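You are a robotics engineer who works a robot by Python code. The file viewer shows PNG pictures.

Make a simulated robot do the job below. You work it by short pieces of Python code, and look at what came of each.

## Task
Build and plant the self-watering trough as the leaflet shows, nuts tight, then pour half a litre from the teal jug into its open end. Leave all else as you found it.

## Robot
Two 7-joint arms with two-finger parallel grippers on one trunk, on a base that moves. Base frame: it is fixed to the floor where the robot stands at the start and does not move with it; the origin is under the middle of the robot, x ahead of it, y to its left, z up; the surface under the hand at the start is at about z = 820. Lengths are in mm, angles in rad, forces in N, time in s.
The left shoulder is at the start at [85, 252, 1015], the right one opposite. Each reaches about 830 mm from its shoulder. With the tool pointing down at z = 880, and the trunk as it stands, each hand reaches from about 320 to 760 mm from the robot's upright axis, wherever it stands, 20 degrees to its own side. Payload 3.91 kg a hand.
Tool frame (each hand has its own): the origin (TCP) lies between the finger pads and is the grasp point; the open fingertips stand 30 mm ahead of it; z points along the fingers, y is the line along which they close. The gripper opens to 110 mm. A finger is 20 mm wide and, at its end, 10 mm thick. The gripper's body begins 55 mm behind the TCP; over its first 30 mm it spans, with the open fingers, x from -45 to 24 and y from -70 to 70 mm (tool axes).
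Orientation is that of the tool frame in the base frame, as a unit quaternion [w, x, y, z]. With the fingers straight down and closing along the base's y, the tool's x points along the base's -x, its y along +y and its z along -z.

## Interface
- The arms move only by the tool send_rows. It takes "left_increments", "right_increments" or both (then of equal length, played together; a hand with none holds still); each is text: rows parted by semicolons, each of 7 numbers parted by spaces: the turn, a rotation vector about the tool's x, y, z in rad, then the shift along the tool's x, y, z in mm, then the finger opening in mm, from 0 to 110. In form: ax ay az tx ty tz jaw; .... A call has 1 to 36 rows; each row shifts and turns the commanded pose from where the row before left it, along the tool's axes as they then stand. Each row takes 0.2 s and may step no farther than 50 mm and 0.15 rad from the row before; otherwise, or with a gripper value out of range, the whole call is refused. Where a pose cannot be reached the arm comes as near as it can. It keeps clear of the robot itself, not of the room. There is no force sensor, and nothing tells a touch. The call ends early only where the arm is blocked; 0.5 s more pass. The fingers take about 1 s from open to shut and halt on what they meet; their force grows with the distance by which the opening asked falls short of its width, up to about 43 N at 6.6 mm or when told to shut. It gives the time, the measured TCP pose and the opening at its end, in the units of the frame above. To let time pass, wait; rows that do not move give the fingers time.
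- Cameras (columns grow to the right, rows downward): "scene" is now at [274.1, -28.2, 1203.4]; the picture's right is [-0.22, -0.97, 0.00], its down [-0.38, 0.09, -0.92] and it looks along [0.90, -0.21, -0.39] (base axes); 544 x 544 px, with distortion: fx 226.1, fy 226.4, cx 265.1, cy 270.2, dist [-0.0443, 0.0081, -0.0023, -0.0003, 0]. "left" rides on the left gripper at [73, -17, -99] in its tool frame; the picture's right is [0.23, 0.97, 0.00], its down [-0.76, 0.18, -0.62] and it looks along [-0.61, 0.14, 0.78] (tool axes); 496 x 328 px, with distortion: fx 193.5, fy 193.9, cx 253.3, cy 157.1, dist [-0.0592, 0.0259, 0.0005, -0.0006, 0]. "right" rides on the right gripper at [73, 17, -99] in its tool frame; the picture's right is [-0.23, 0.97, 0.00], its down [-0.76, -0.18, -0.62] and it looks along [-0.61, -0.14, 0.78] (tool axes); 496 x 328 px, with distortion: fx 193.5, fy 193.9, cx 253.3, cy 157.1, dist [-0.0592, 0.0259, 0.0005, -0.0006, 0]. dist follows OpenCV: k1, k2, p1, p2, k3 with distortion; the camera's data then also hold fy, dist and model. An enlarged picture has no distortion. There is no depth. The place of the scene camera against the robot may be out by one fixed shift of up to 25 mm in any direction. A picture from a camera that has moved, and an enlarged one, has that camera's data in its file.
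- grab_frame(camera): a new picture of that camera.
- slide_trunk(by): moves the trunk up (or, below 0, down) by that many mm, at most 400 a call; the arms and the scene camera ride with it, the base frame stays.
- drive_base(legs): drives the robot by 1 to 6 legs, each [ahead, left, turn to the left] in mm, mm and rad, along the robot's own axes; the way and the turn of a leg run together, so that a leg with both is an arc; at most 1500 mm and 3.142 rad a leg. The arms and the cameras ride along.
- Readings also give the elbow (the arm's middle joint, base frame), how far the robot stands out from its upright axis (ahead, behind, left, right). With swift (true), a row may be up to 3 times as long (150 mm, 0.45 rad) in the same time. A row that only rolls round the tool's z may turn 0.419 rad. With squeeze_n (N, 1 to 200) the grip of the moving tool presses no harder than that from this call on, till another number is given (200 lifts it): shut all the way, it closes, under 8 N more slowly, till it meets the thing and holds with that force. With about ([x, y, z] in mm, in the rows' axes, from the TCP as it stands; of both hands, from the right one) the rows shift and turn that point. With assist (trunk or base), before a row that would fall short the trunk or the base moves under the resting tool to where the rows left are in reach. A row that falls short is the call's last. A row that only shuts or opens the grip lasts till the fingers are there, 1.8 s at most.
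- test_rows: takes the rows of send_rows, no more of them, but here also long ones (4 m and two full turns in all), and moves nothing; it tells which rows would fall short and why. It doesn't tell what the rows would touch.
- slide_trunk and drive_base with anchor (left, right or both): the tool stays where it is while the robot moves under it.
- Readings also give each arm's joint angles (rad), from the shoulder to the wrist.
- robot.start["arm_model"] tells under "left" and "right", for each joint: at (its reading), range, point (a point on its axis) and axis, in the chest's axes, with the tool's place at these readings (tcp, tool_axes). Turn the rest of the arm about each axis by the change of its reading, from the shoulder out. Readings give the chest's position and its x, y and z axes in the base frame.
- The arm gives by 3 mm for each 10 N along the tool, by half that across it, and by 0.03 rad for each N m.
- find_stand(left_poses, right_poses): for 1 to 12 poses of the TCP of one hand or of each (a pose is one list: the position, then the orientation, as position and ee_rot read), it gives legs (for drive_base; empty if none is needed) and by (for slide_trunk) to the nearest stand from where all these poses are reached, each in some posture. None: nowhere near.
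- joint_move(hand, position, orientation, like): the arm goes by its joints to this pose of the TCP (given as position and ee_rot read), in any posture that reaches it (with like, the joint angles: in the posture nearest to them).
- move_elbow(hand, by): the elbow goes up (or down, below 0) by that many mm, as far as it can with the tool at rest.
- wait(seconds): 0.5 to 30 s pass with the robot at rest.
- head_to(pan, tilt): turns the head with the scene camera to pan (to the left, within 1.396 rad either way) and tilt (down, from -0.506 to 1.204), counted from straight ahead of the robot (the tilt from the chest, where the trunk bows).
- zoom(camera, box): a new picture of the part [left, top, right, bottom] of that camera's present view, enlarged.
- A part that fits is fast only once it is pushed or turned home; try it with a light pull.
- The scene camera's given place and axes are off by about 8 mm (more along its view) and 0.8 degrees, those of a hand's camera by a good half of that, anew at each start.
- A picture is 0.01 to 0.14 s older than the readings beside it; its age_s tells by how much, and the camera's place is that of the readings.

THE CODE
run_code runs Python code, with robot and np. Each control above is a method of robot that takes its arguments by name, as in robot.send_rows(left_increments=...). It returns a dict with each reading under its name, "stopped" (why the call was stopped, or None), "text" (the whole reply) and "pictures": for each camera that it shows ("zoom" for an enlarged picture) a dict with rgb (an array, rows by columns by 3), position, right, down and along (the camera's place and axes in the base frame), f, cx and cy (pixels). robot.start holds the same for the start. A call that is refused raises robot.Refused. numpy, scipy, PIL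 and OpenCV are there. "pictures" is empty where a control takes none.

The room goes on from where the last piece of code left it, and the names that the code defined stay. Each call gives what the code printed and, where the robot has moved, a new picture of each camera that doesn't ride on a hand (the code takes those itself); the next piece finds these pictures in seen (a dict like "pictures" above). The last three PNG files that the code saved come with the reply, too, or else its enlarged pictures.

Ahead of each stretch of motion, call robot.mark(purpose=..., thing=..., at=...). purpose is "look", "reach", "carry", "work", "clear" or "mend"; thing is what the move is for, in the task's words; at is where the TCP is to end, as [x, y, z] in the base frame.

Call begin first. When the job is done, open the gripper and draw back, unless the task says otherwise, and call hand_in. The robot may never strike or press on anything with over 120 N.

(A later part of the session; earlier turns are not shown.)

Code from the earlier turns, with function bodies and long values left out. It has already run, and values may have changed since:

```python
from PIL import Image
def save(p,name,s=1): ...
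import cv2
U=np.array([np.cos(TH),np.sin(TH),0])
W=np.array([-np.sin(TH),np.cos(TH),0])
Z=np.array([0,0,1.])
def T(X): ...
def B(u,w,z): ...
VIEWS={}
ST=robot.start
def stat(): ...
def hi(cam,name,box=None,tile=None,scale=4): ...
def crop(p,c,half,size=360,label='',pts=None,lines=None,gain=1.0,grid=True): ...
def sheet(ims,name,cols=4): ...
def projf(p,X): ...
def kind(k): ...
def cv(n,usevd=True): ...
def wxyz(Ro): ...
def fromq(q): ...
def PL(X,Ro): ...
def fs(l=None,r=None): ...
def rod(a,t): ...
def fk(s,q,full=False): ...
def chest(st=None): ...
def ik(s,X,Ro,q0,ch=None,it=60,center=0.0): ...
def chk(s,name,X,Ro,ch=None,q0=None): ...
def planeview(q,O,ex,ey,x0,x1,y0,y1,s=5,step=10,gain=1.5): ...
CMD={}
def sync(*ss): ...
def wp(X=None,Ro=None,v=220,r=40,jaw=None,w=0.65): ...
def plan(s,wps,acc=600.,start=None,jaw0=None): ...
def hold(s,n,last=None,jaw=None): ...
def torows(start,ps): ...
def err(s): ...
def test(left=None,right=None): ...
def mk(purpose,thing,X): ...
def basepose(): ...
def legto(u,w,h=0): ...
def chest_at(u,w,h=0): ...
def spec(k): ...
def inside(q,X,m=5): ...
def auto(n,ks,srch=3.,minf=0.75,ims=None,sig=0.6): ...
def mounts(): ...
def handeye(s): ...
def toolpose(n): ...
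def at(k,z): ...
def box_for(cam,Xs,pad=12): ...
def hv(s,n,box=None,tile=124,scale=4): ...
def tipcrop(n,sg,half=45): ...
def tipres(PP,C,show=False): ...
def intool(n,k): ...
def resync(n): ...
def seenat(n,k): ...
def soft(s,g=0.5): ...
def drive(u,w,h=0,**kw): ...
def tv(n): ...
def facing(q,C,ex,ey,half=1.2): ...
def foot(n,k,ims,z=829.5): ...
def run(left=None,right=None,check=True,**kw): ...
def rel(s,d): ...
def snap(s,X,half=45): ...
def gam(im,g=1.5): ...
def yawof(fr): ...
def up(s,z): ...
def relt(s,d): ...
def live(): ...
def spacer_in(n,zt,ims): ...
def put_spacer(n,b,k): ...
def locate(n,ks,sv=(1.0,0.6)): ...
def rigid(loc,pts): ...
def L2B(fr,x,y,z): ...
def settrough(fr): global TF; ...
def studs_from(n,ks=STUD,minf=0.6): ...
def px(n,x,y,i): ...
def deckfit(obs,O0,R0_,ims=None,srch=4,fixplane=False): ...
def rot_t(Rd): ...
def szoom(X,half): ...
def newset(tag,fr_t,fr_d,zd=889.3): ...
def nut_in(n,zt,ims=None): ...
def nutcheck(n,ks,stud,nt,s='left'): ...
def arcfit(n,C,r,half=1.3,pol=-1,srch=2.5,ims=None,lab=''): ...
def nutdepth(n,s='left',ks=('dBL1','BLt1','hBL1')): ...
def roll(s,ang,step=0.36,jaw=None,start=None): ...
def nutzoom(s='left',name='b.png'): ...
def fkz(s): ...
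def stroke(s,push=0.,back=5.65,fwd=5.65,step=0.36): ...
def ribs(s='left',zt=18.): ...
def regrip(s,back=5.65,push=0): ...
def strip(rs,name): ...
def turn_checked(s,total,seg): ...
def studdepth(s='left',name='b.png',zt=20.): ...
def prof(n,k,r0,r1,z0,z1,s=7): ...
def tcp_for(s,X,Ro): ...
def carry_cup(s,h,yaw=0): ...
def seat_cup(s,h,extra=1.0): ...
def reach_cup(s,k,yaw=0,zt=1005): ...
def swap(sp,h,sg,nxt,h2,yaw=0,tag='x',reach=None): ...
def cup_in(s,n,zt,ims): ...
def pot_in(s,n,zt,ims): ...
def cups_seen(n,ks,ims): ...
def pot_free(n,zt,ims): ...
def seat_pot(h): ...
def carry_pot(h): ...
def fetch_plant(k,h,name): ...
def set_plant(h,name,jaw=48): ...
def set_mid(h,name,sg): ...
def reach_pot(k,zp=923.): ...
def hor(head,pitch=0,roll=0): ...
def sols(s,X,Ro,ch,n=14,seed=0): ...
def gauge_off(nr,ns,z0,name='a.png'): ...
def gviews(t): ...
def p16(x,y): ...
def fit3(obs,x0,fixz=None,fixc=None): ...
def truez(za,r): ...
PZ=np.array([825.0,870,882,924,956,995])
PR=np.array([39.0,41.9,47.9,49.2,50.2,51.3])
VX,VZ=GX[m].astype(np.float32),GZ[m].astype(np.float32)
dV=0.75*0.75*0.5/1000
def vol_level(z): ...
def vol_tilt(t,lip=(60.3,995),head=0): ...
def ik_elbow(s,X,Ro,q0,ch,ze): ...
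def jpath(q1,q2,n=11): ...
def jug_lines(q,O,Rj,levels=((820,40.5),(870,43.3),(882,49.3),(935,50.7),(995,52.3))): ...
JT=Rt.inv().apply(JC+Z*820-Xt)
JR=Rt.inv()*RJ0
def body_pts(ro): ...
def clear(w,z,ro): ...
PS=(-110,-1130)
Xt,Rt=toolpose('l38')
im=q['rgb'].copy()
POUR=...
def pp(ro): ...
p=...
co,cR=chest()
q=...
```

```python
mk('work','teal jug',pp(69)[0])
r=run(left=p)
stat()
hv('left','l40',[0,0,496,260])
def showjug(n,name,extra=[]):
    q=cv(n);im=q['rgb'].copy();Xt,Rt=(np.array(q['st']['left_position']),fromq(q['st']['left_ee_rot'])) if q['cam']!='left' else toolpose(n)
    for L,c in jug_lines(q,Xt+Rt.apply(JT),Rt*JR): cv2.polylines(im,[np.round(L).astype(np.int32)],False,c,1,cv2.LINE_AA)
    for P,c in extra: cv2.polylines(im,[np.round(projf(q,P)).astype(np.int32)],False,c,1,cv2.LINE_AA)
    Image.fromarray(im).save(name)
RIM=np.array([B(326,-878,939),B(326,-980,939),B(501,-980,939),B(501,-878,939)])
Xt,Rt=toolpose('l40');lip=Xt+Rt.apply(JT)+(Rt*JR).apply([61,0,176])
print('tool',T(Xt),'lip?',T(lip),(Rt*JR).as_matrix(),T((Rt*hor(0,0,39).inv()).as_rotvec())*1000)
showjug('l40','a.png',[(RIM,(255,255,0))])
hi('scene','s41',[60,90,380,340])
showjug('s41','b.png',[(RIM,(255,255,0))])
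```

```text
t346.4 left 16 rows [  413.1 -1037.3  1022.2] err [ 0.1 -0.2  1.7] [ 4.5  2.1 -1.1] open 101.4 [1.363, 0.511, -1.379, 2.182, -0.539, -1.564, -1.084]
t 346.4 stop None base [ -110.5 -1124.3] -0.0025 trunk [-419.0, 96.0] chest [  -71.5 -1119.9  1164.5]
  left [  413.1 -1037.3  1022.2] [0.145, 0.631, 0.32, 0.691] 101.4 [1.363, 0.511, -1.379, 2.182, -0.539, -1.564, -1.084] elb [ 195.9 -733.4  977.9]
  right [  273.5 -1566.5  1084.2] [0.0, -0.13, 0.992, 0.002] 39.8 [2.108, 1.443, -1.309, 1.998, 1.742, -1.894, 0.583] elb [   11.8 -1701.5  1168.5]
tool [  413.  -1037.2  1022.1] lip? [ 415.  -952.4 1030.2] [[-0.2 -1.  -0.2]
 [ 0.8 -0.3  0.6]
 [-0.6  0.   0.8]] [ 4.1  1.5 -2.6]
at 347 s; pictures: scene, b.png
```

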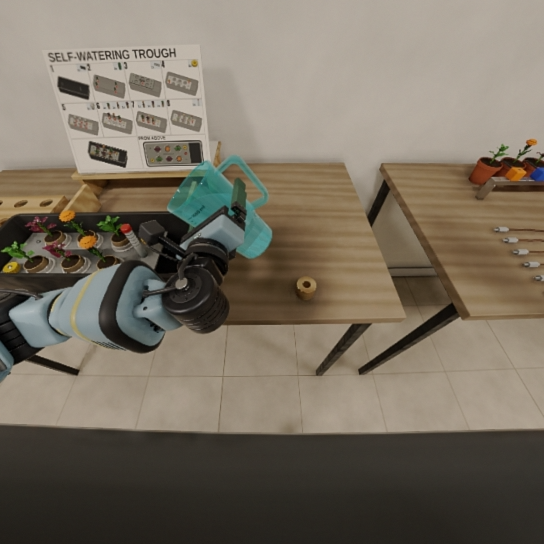

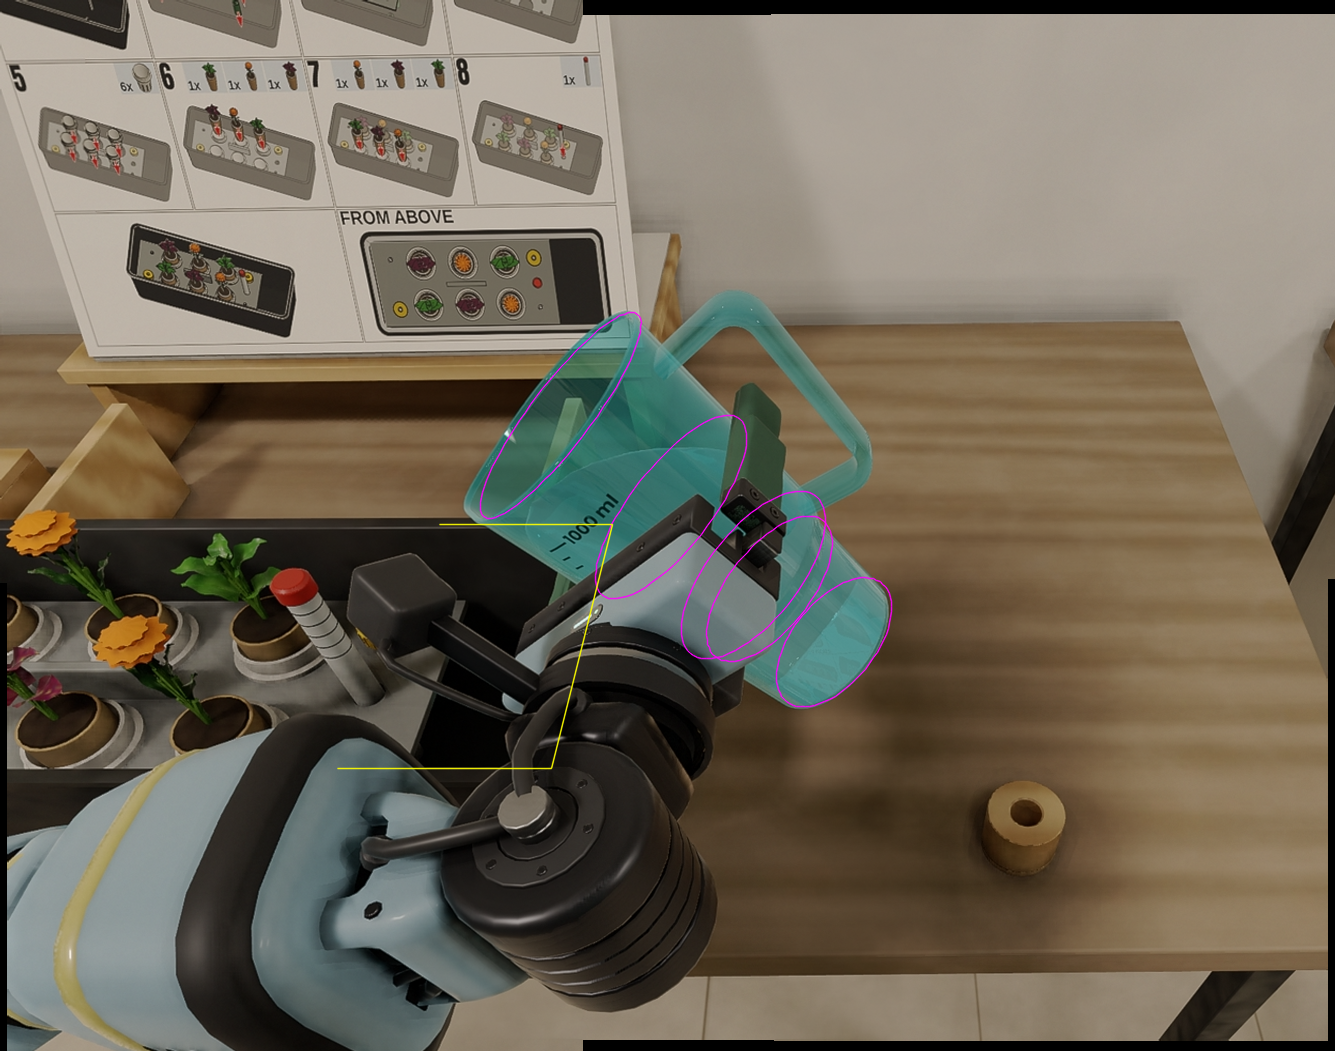

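```python
import os;print(os.getcwd())
def jugpose(n):
    q=cv(n);Xt,Rt=(np.array(q['st']['left_position']),fromq(q['st']['left_ee_rot'])) if q['cam']!='left' else toolpose(n)
    return Xt+Rt.apply(JT),Rt*JR
def tiltof(Rj): return np.degrees(np.arccos(Rj.as_matrix()[2,2]))
def surf(O,Rj,V):
    """outline of the water surface for model volume V"""
    M=Rj.as_matrix();t=np.radians(tiltof(Rj));hs=np.sort(VZ*np.cos(t)-VX*np.sin(t));h=hs[int(V/dV)]
    P=[];zz=np.linspace(PZ[0],PZ[-1],400);rr=np.interp(zz,PZ,PR)
    for a in np.linspace(0,2*np.pi,181):
        # profile from the axis along the floor and up the wall
        r_=np.r_[np.linspace(0,PR[0],80),rr];z_=np.r_[np.full(80,PZ[0]),zz]
        L=np.c_[r_*np.cos(a),r_*np.sin(a),z_-820]@M.T
        f=L[:,2]-(h-820*np.cos(t))
        for i in np.where(np.diff(np.sign(f))!=0)[0]: P.append(O+L[i]+(L[i+1]-L[i])*f[i]/(f[i]-f[i+1]))
    P=np.array(P);c=P.mean(0);P=P[np.argsort(np.arctan2(P[:,1]-c[1],P[:,0]-c[0]))]
    return np.vstack([P,P[:1]])
O,Rj=jugpose('l40');print(tiltof(Rj))
q=cv('l40');im=q['rgb'].copy()
for V,c in((699,(255,0,255)),):
    cv2.polylines(im,[np.round(projf(q,surf(O,Rj,V))).astype(np.int32)],False,c,1,cv2.LINE_AA)
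cv2.polylines(im,[np.round(projf(q,RIM)).astype(np.int32)],False,(255,255,0),1,cv2.LINE_AA)
Image.fromarray(cv2.resize(im,None,fx=0.75,fy=0.75,interpolation=cv2.INTER_AREA)).save('c.png')
q=cv('s41');O,Rj=jugpose('s41')
sheet([crop(q,projf(q,O+Rj.apply([0,0,100])),260,800,lines=[(projf(q,surf(O,Rj,699)),(255,0,255))]),crop(q,projf(q,O+Rj.apply([0,0,100])),260,800)],'d.png',2)
```

```text
/workdir/runs/start0
38.832281835848285
at 347 s; pictures: c.png, d.png
```

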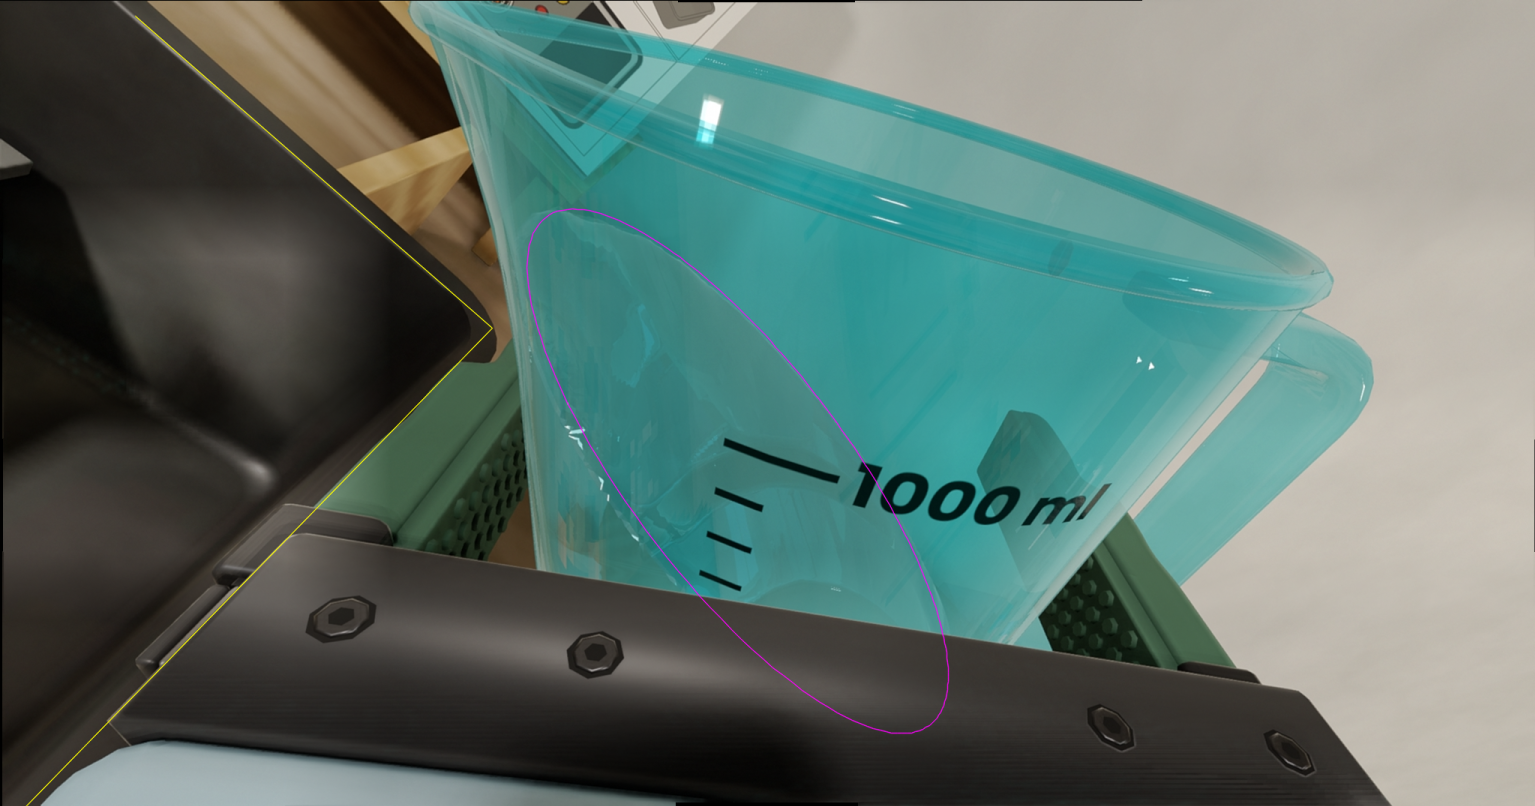

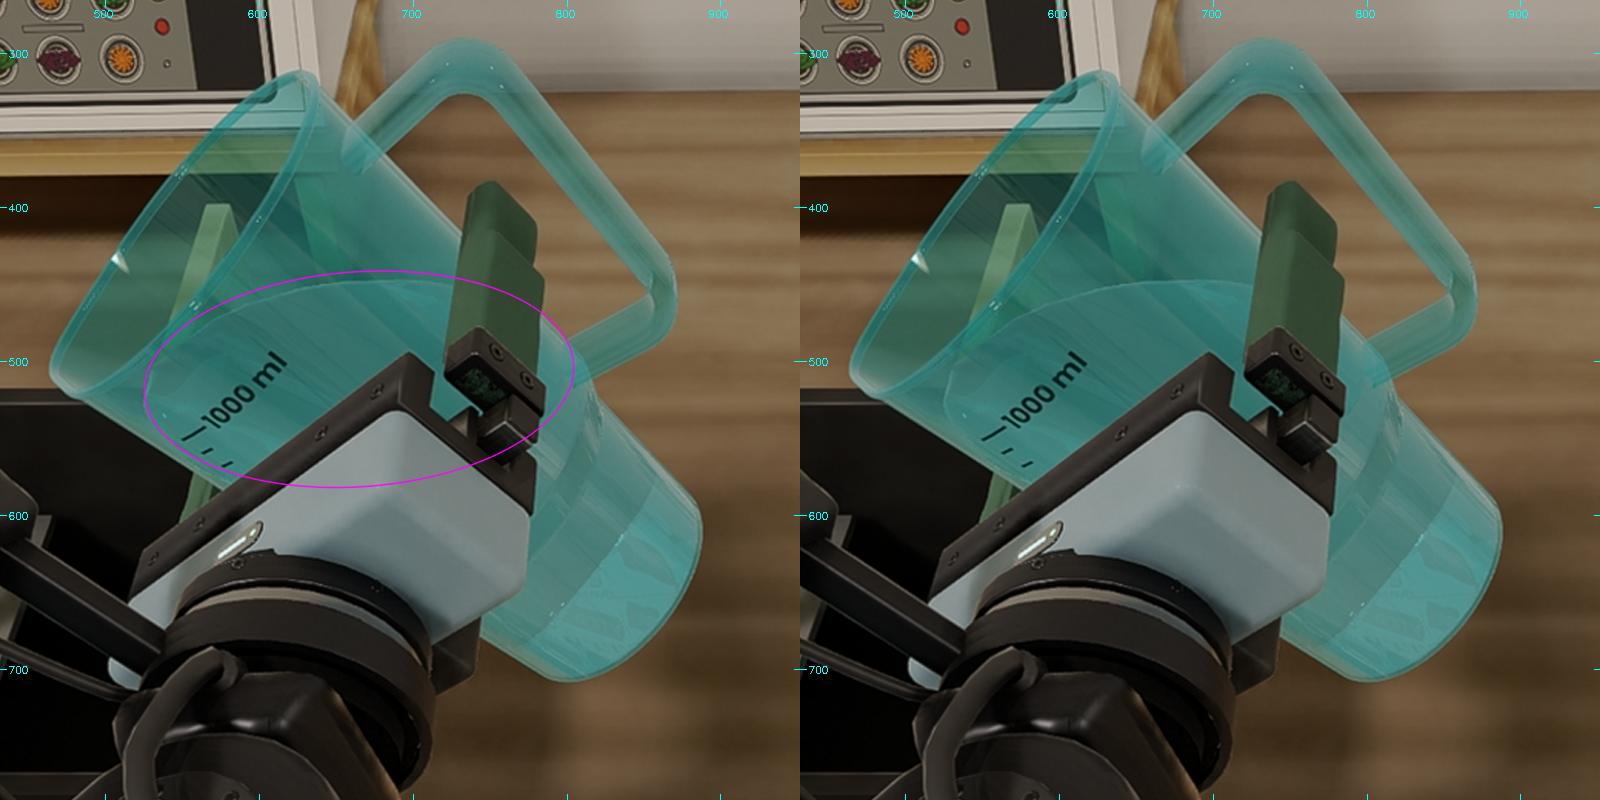

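```python
mk('work','teal jug',pp(69)[0])
an=np.r_[np.linspace(39,44,7)[1:],np.linspace(44,54,23)[1:]]
p=[(*pp(a),85) for a in an]
r=run(left=p)
g1=robot.grab_frame(camera='left');g2=robot.zoom(camera='scene',box=[110,130,290,310])
print(g1['time_s'],g2['time_s'])
Image.fromarray(g1['pictures']['left']['rgb']).resize((1240,820),Image.LANCZOS).save('e.png')
Image.fromarray(g2['pictures']['zoom']['rgb']).save('f.png')
```

```text
t352.7 left 28 rows [  411.4 -1030.1  1018.2] err [-1.6 -0.3  1.2] [ 1.7  4.3 -4.8] open 101.4 [1.279, 0.524, -1.3, 2.194, -0.569, -1.513, -0.871]
Traceback (most recent call last):
  File "code120", line 6, in <module>
    print(g1['time_s'],g2['time_s'])
          ~~^^^^^^^^^^
KeyError: 'time_s'
at 353 s; pictures: scene, 1105_zoom.png
```

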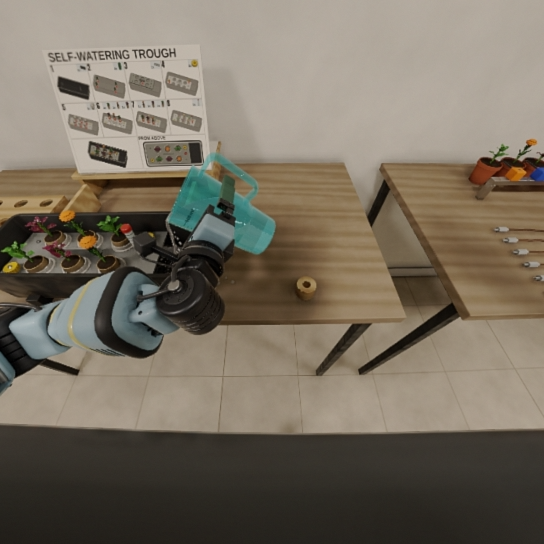

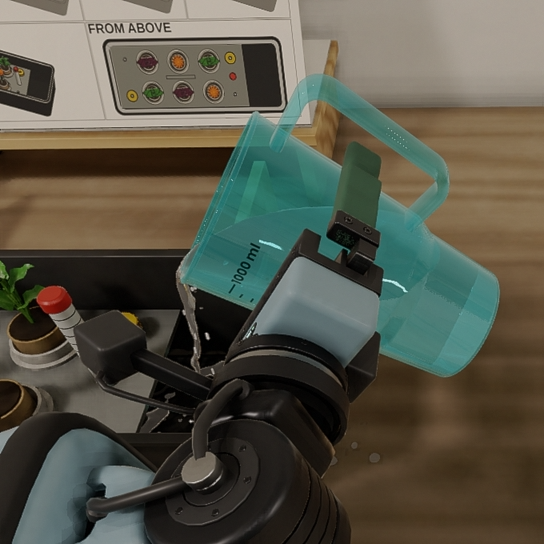

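```python
Image.fromarray(g1['pictures']['left']['rgb']).resize((1240,820),Image.LANCZOS).save('e.png')
hv('left','l41',[0,0,330,328]);hi('scene','s42',[130,150,300,320],tile=90,scale=6)
save(VIEWS['l41'],'f.png');save(VIEWS['s42'],'g.png')
```

```text
at 362 s; pictures: e.png, f.png, g.png
```

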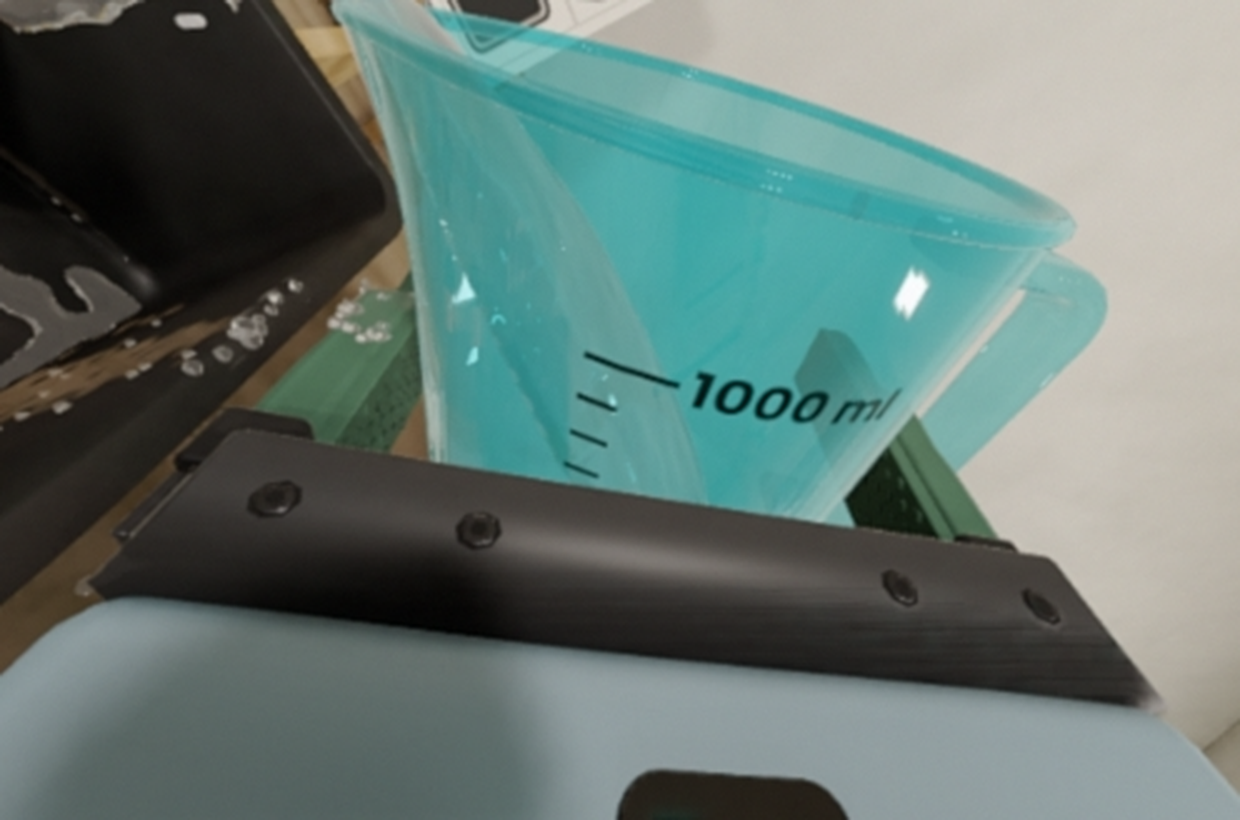

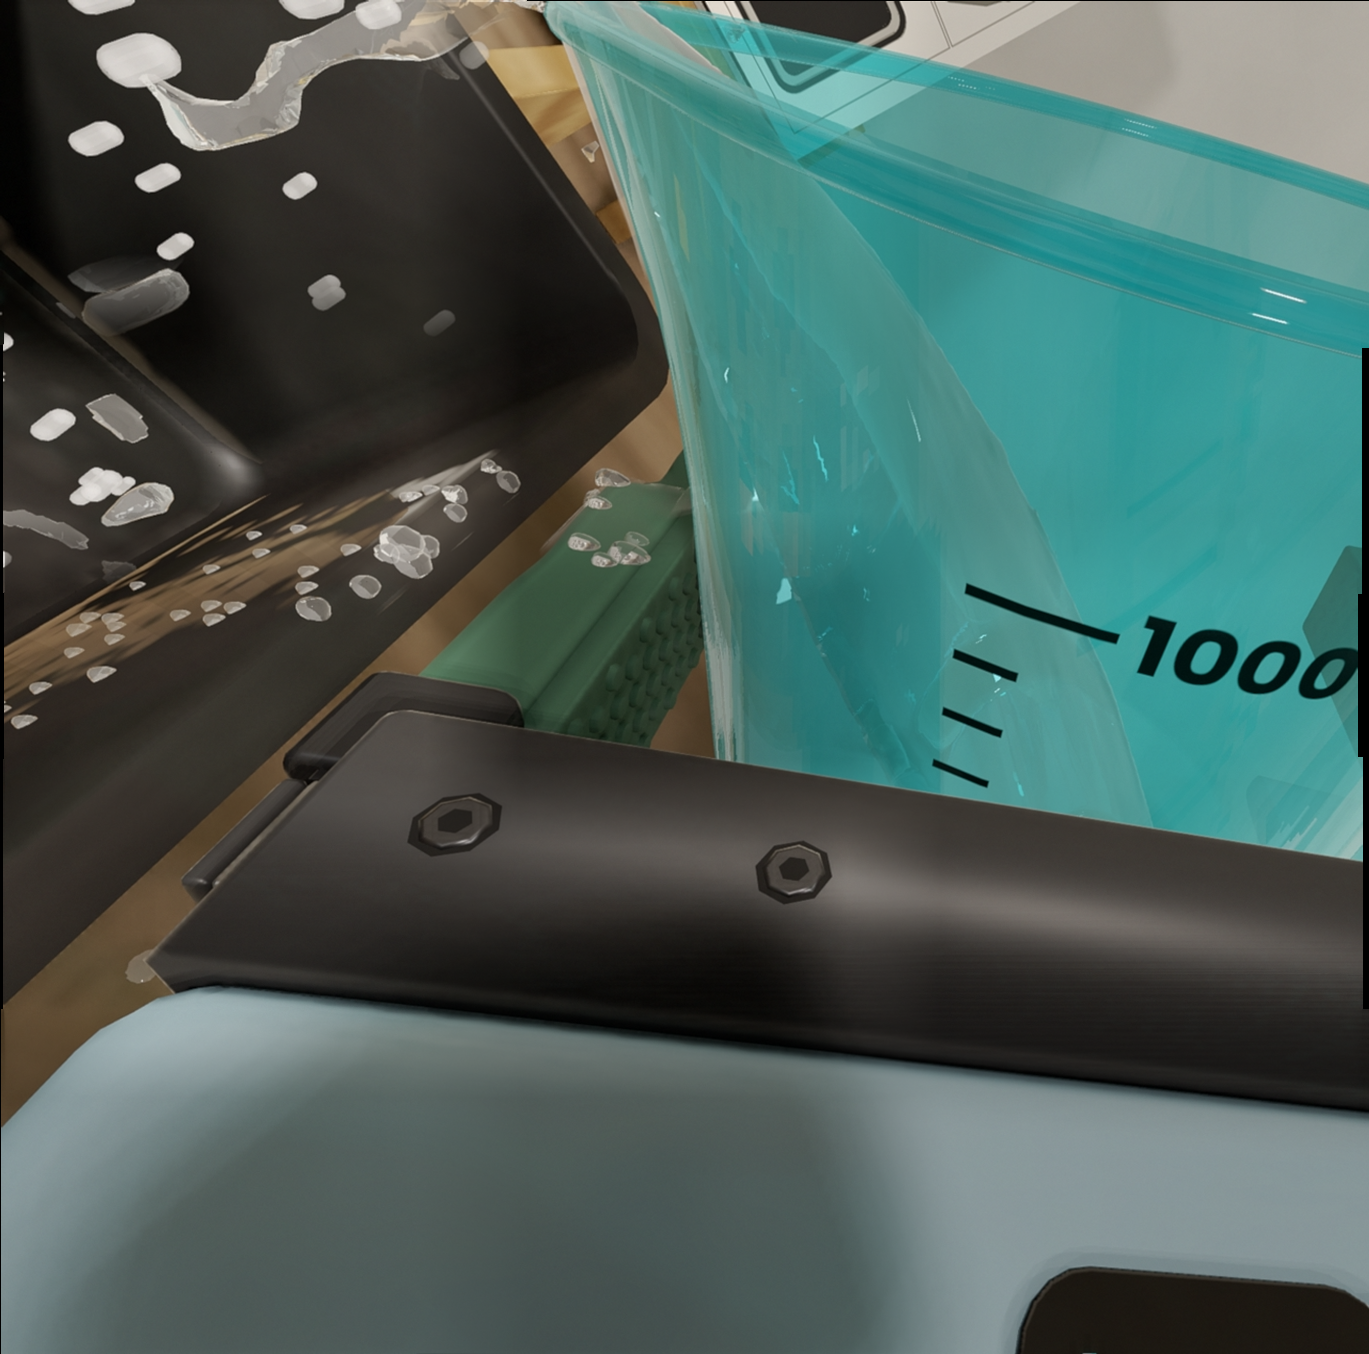

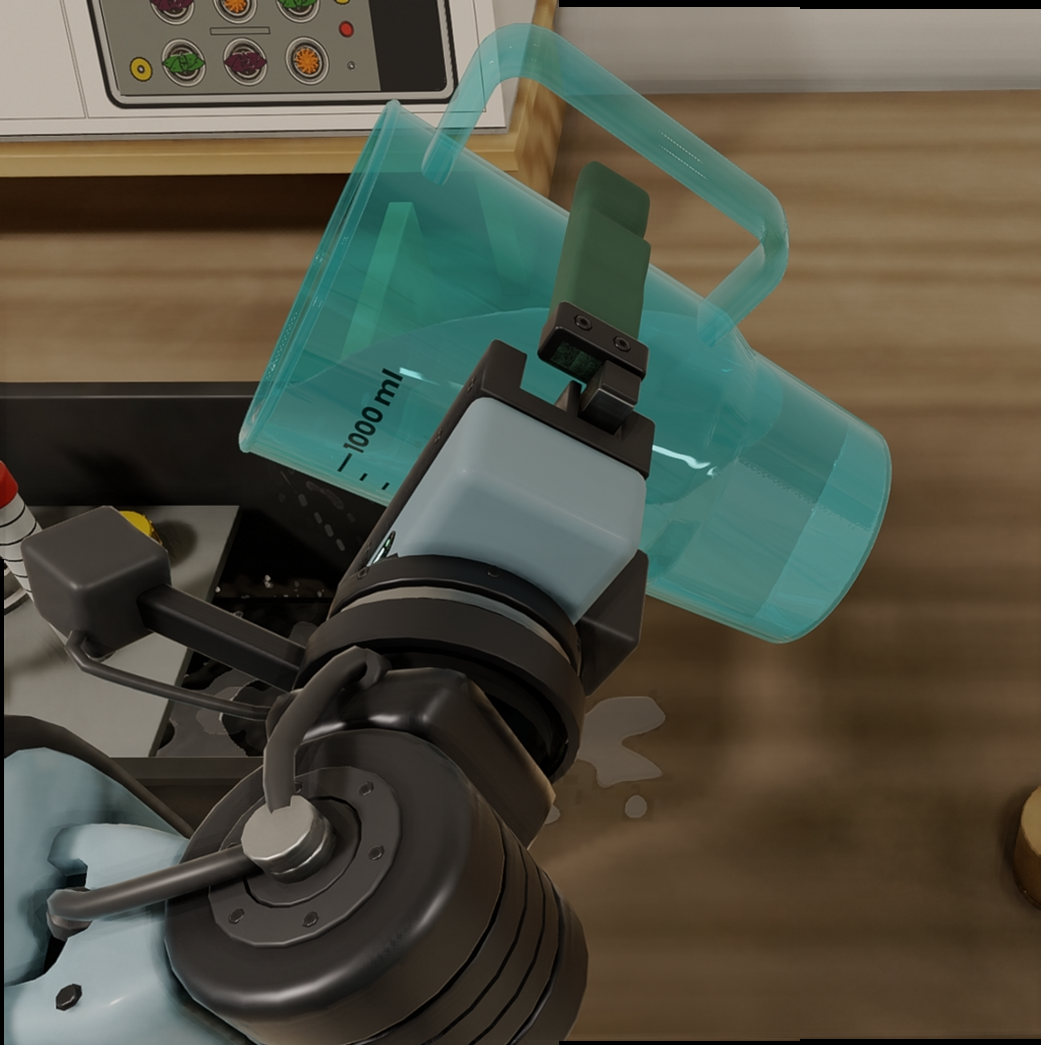

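```python
POUR0=POUR.copy()
POUR=np.array([(0,-1072,1075),(8,-1067,1055),(20,-1048,1044),(32,-1028,1037),(40,-1016,1033),(47,-1012,1030),(54,-1011,1028),(60,-1009,1026),(70,-1004,1023),(80,-998,1022)],float)
mk('mend','teal jug',pp(47)[0])
X0,R0=CMD['left'];X1,R1=pp(47)
p=[(X0+(X1-X0)*f+Z*dz,hor(0,0,a),85) for f,a,dz in((0.12,50,2),(0.4,47.5,3),(0.75,47,2),(1,47,0))]
r=run(left=p,check=False)
print([clear(w,z,ro) for ro,w,z in POUR])
hi('scene','s43',[130,150,300,320],tile=90,scale=6);hv('left','l42',[0,0,330,328])
save(VIEWS['l42'],'f.png');save(VIEWS['s43'],'g.png')
```

```text
t363.0 left 4 rows [  412.2 -1012.8  1029.9] err [-0.8 -0.8 -0.1] [ 3.1 -2.4 -1.4] open 101.4 [1.333, 0.585, -1.319, 2.236, -0.522, -1.52, -0.967]
[(np.float64(46.8), np.float64(91.9), array([-1011.,  1135.])), (np.float64(52.1), np.float64(63.5), array([-998.2, 1105.9])), (np.float64(48.6), np.float64(39.7), array([-970.2, 1079.5])), (np.float64(36.7), np.float64(23.0), array([-944.5, 1055.6])), (np.float64(31.8), np.float64(14.7), array([-930.7, 1039.8])), (np.float64(32.7), np.float64(12.2), array([-926.5, 1026.3])), (np.float64(35.0), np.float64(15.0), array([-926.6, 1013.9])), (np.float64(35.2), np.float64(15.3), array([-926.5, 1003.2])), (np.float64(33.6), np.float64(14.1), array([-926.8,  986.2])), (np.float64(32.5), np.float64(13.3), array([-928.3,  972.3]))]
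at 368 s; pictures: scene, f.png, g.png
```

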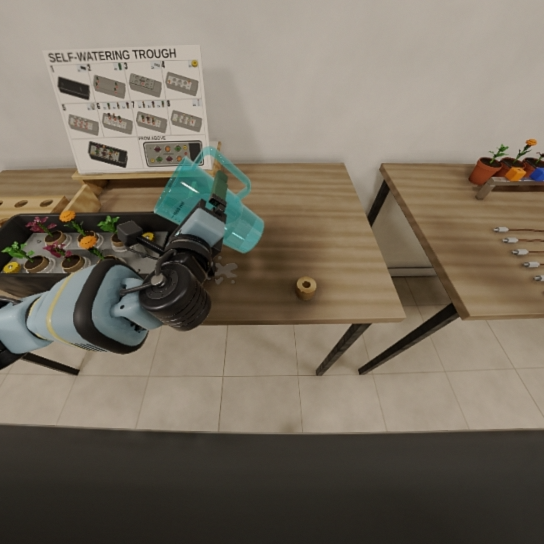

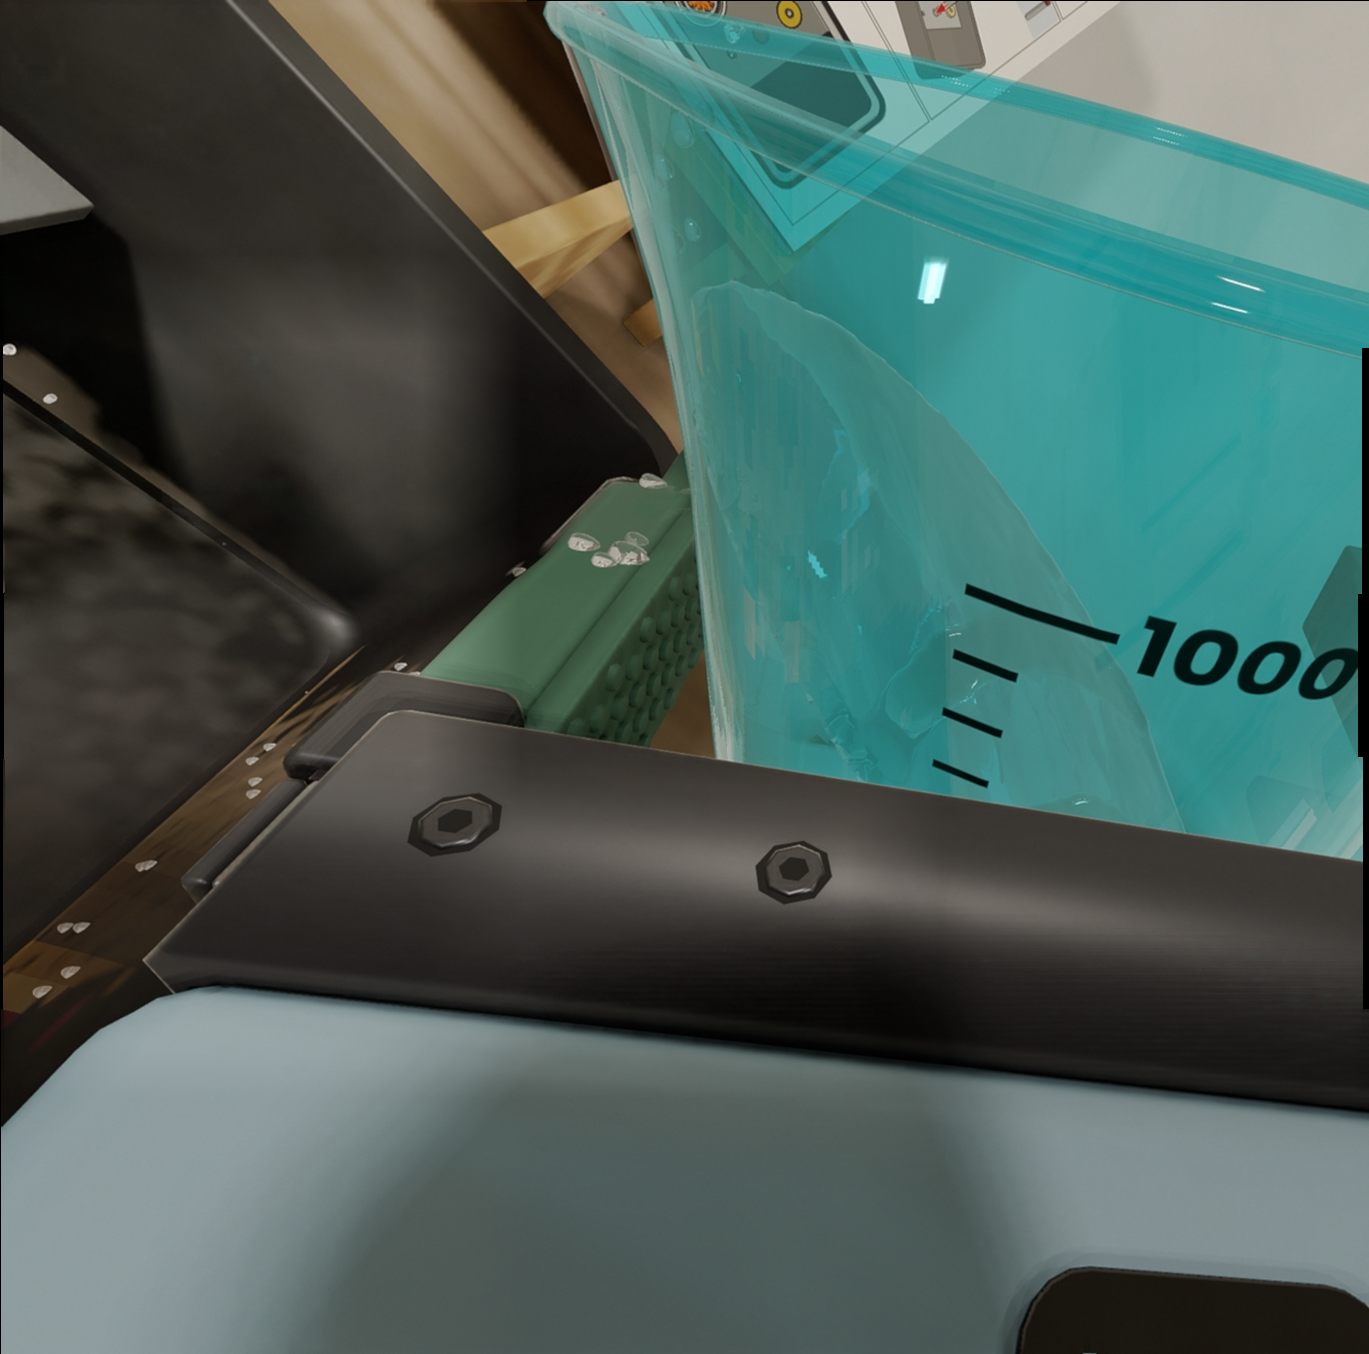

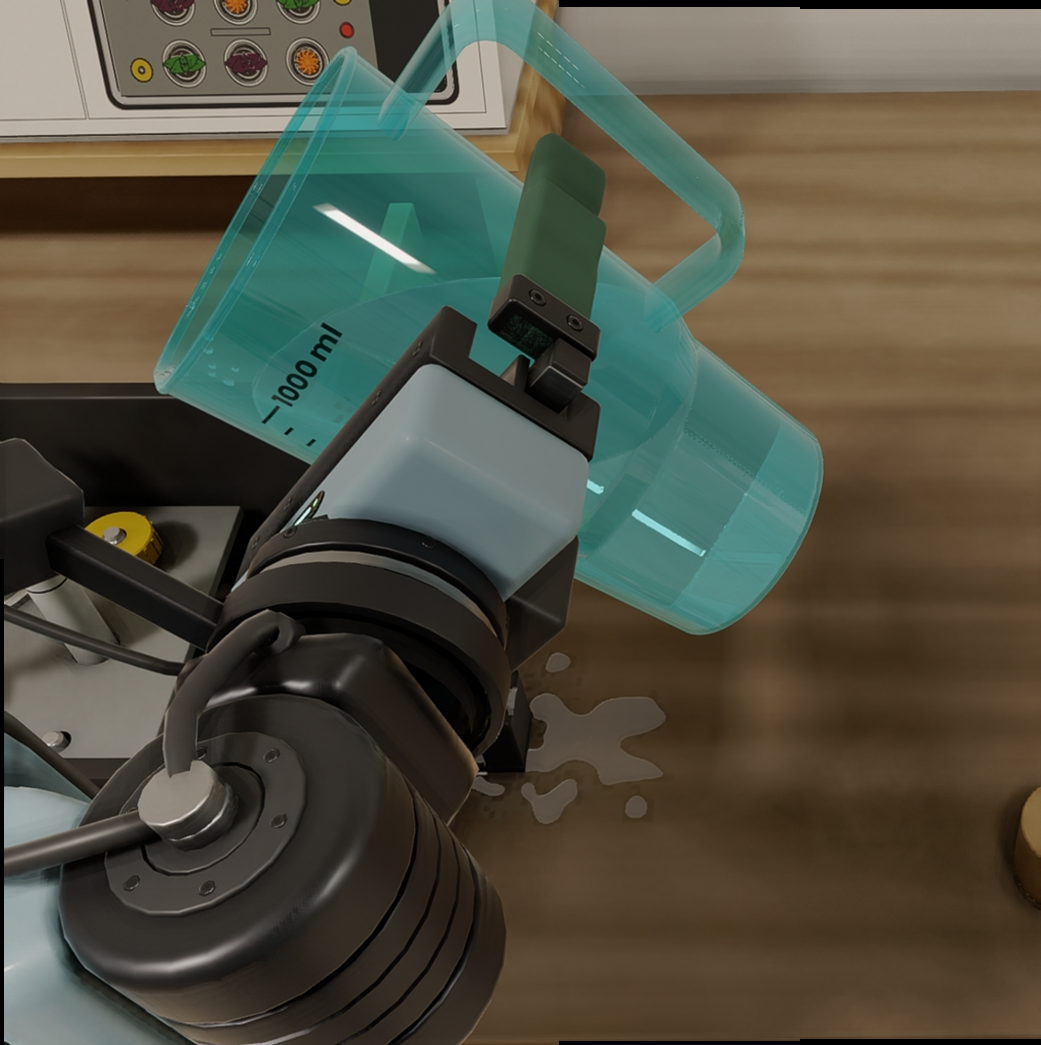

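```python
q=cv('s43')
im=planeview(q,B(0,0,820),-W,-U,960,1110,-490,-330,s=5,step=10,gain=1.6)
Image.fromarray(im).save('a.png')
def surf_lines(n,Vs,q=None,O=None,Rj=None):
    q=q or cv(n)
    if O is None: O,Rj=jugpose(n)
    cols=[(255,0,255),(255,255,0),(255,80,80),(255,255,255)]
    return [(projf(q,surf(O,Rj,V)),cols[i]) for i,V in enumerate(Vs)]
ims=[]
for n in('s42','s43'):
    q=cv(n);O,Rj=jugpose(n);print(n,tiltof(Rj),vol_tilt(tiltof(Rj)))
    c=projf(q,O+Rj.apply([0,0,100]))
    ims+= [crop(q,c,330,800,lines=surf_lines(n,[550,600]),gain=1.3),crop(q,c,330,800,gain=1.3)]
sheet(ims,'b.png',2)
```

```text
s42 53.97167915354237 549.3425625
s43 46.89294565679486 677.9086874999999
at 368 s; pictures: a.png, b.png
```

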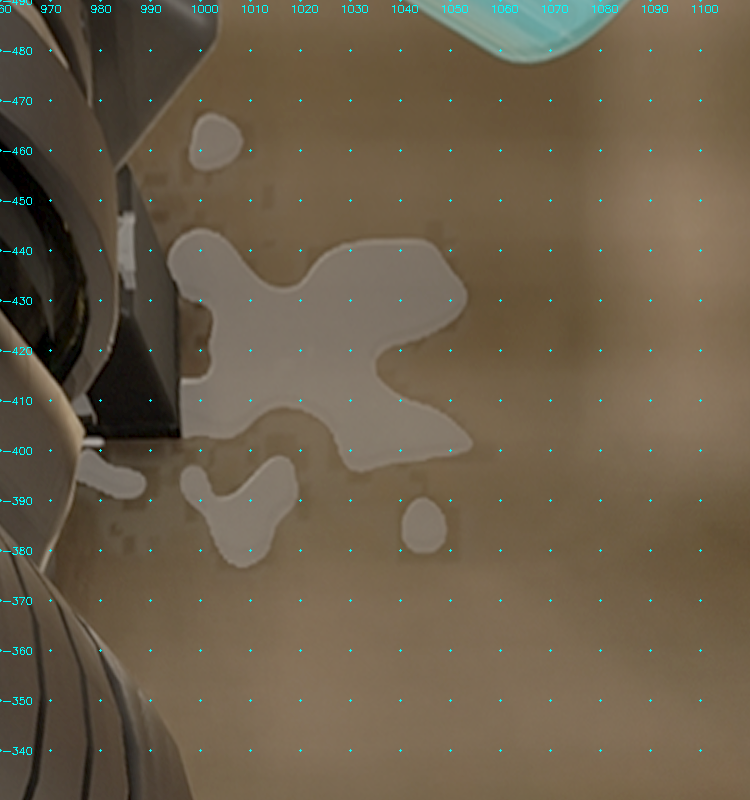

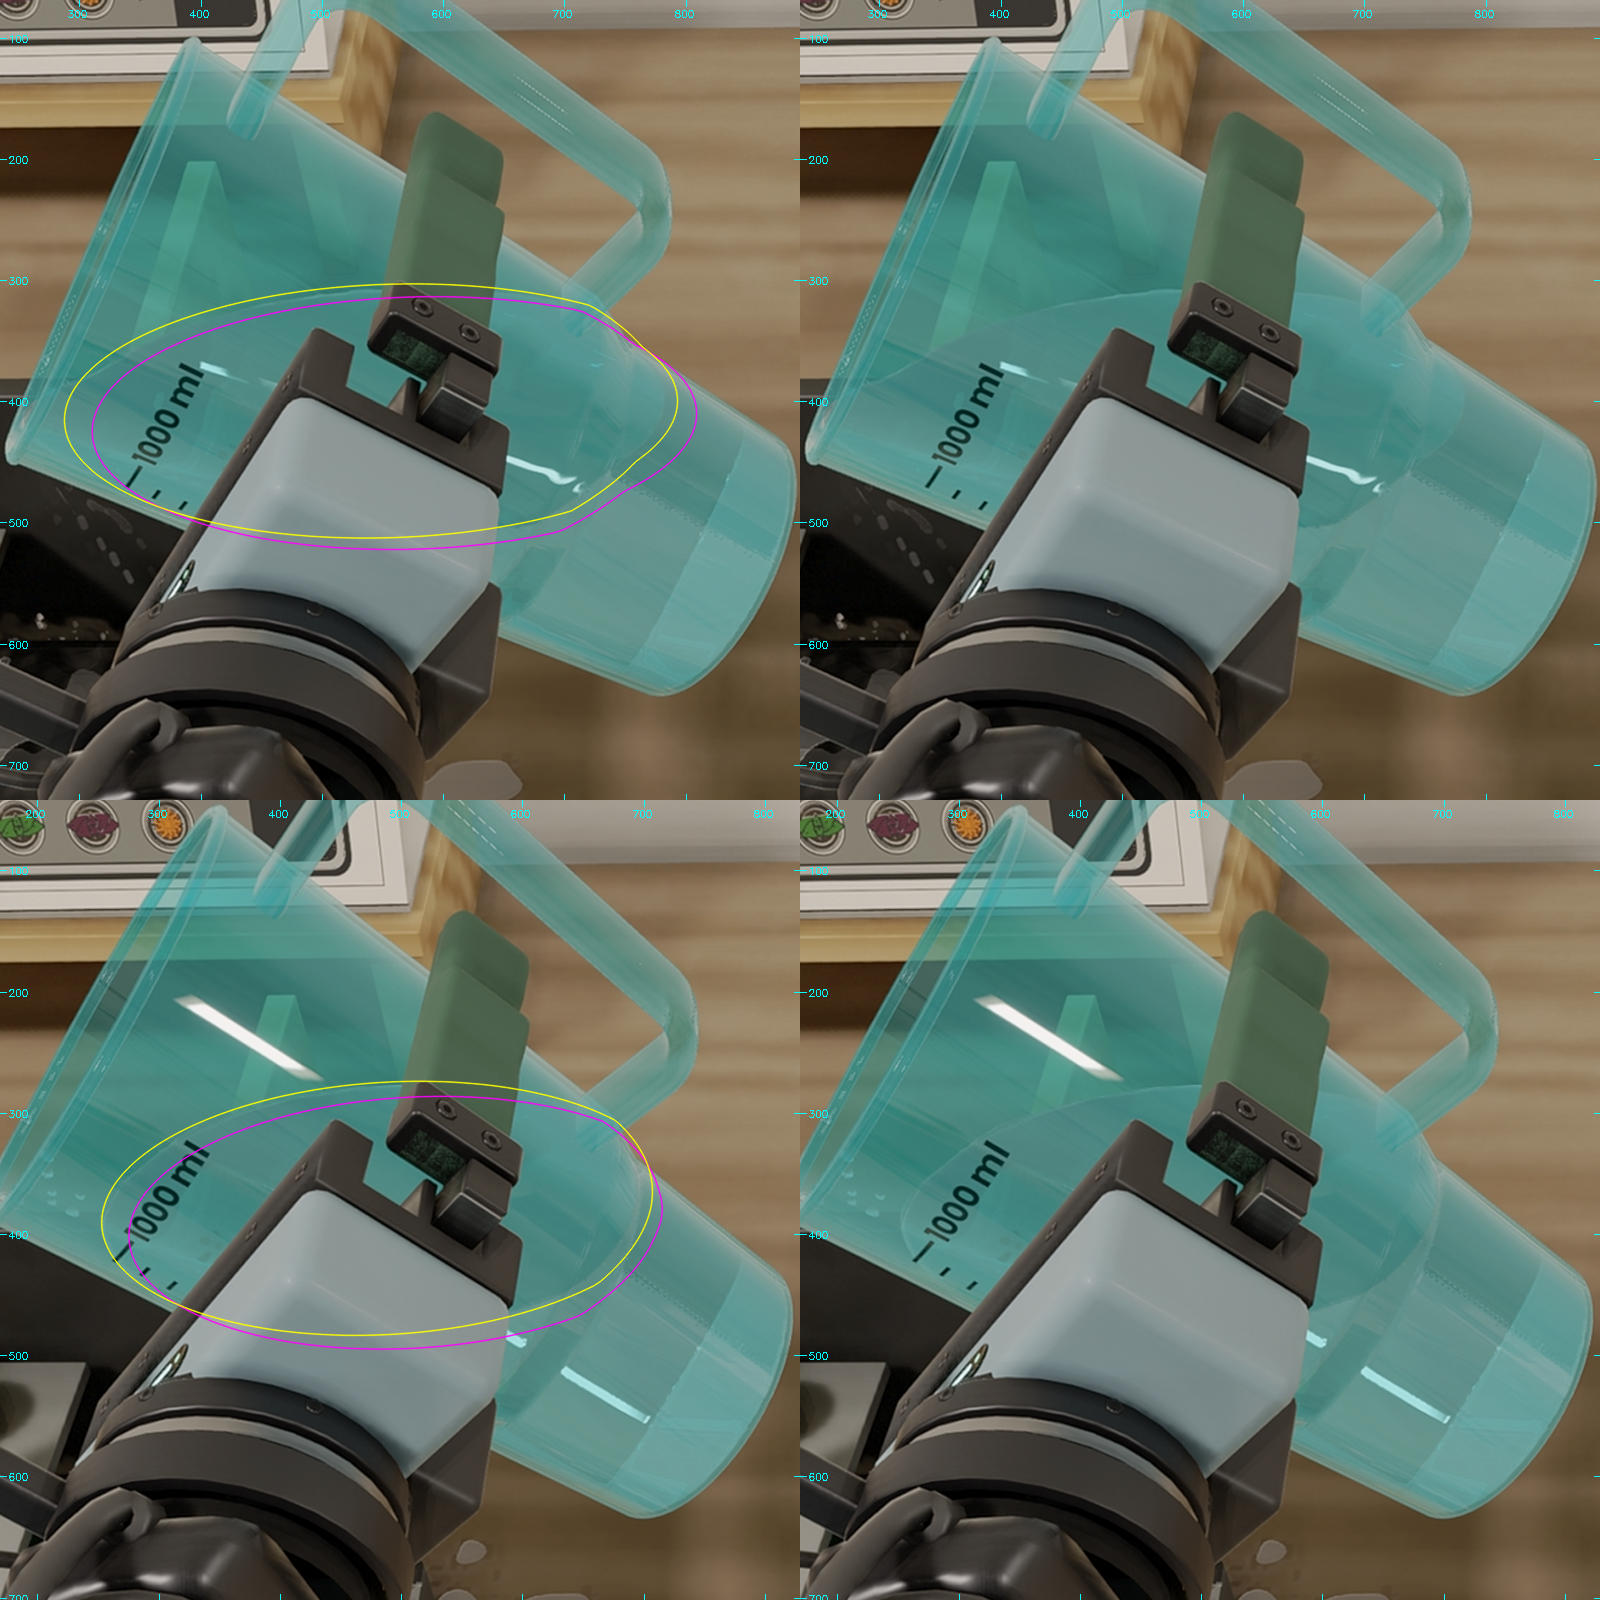

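```python
t0=ST['time_s']
hi('scene','s44',[150,150,275,260],tile=125,scale=6);hv('left','l43',[100,0,348,164],tile=248,scale=4)
z=g2['pictures']['zoom'];G2=dict(z);G2.update(cam='scene',name='g2',st=dict(VIEWS['s42']['st']));VIEWS['g2']=G2
def enh(im,sg=25,k=5):
    f=im.astype(np.float32);f=cv2.GaussianBlur(f,(0,0),1.0);return np.clip(128+k*(f-cv2.GaussianBlur(f,(0,0),sg)),0,255).astype(np.uint8)
ims=[]
for n in('s41','g2','s42','s43'):
    q=dict(cv(n));O,Rj=jugpose(n);q['rgb']=enh(q['rgb'],q['f']/80,5)
    ims.append(crop(q,projf(q,O+Rj.apply([0,0,105])),q['f']*0.225,900,label=n))
sheet(ims,'a.png',2)
q=cv('g2');im=planeview(q,B(414,0,0),-W,-Z,880,1020,-1030,-830,s=5,step=10,gain=1.6);Image.fromarray(im).save('b.png')
```

```text
at 371 s; pictures: a.png, b.png
```

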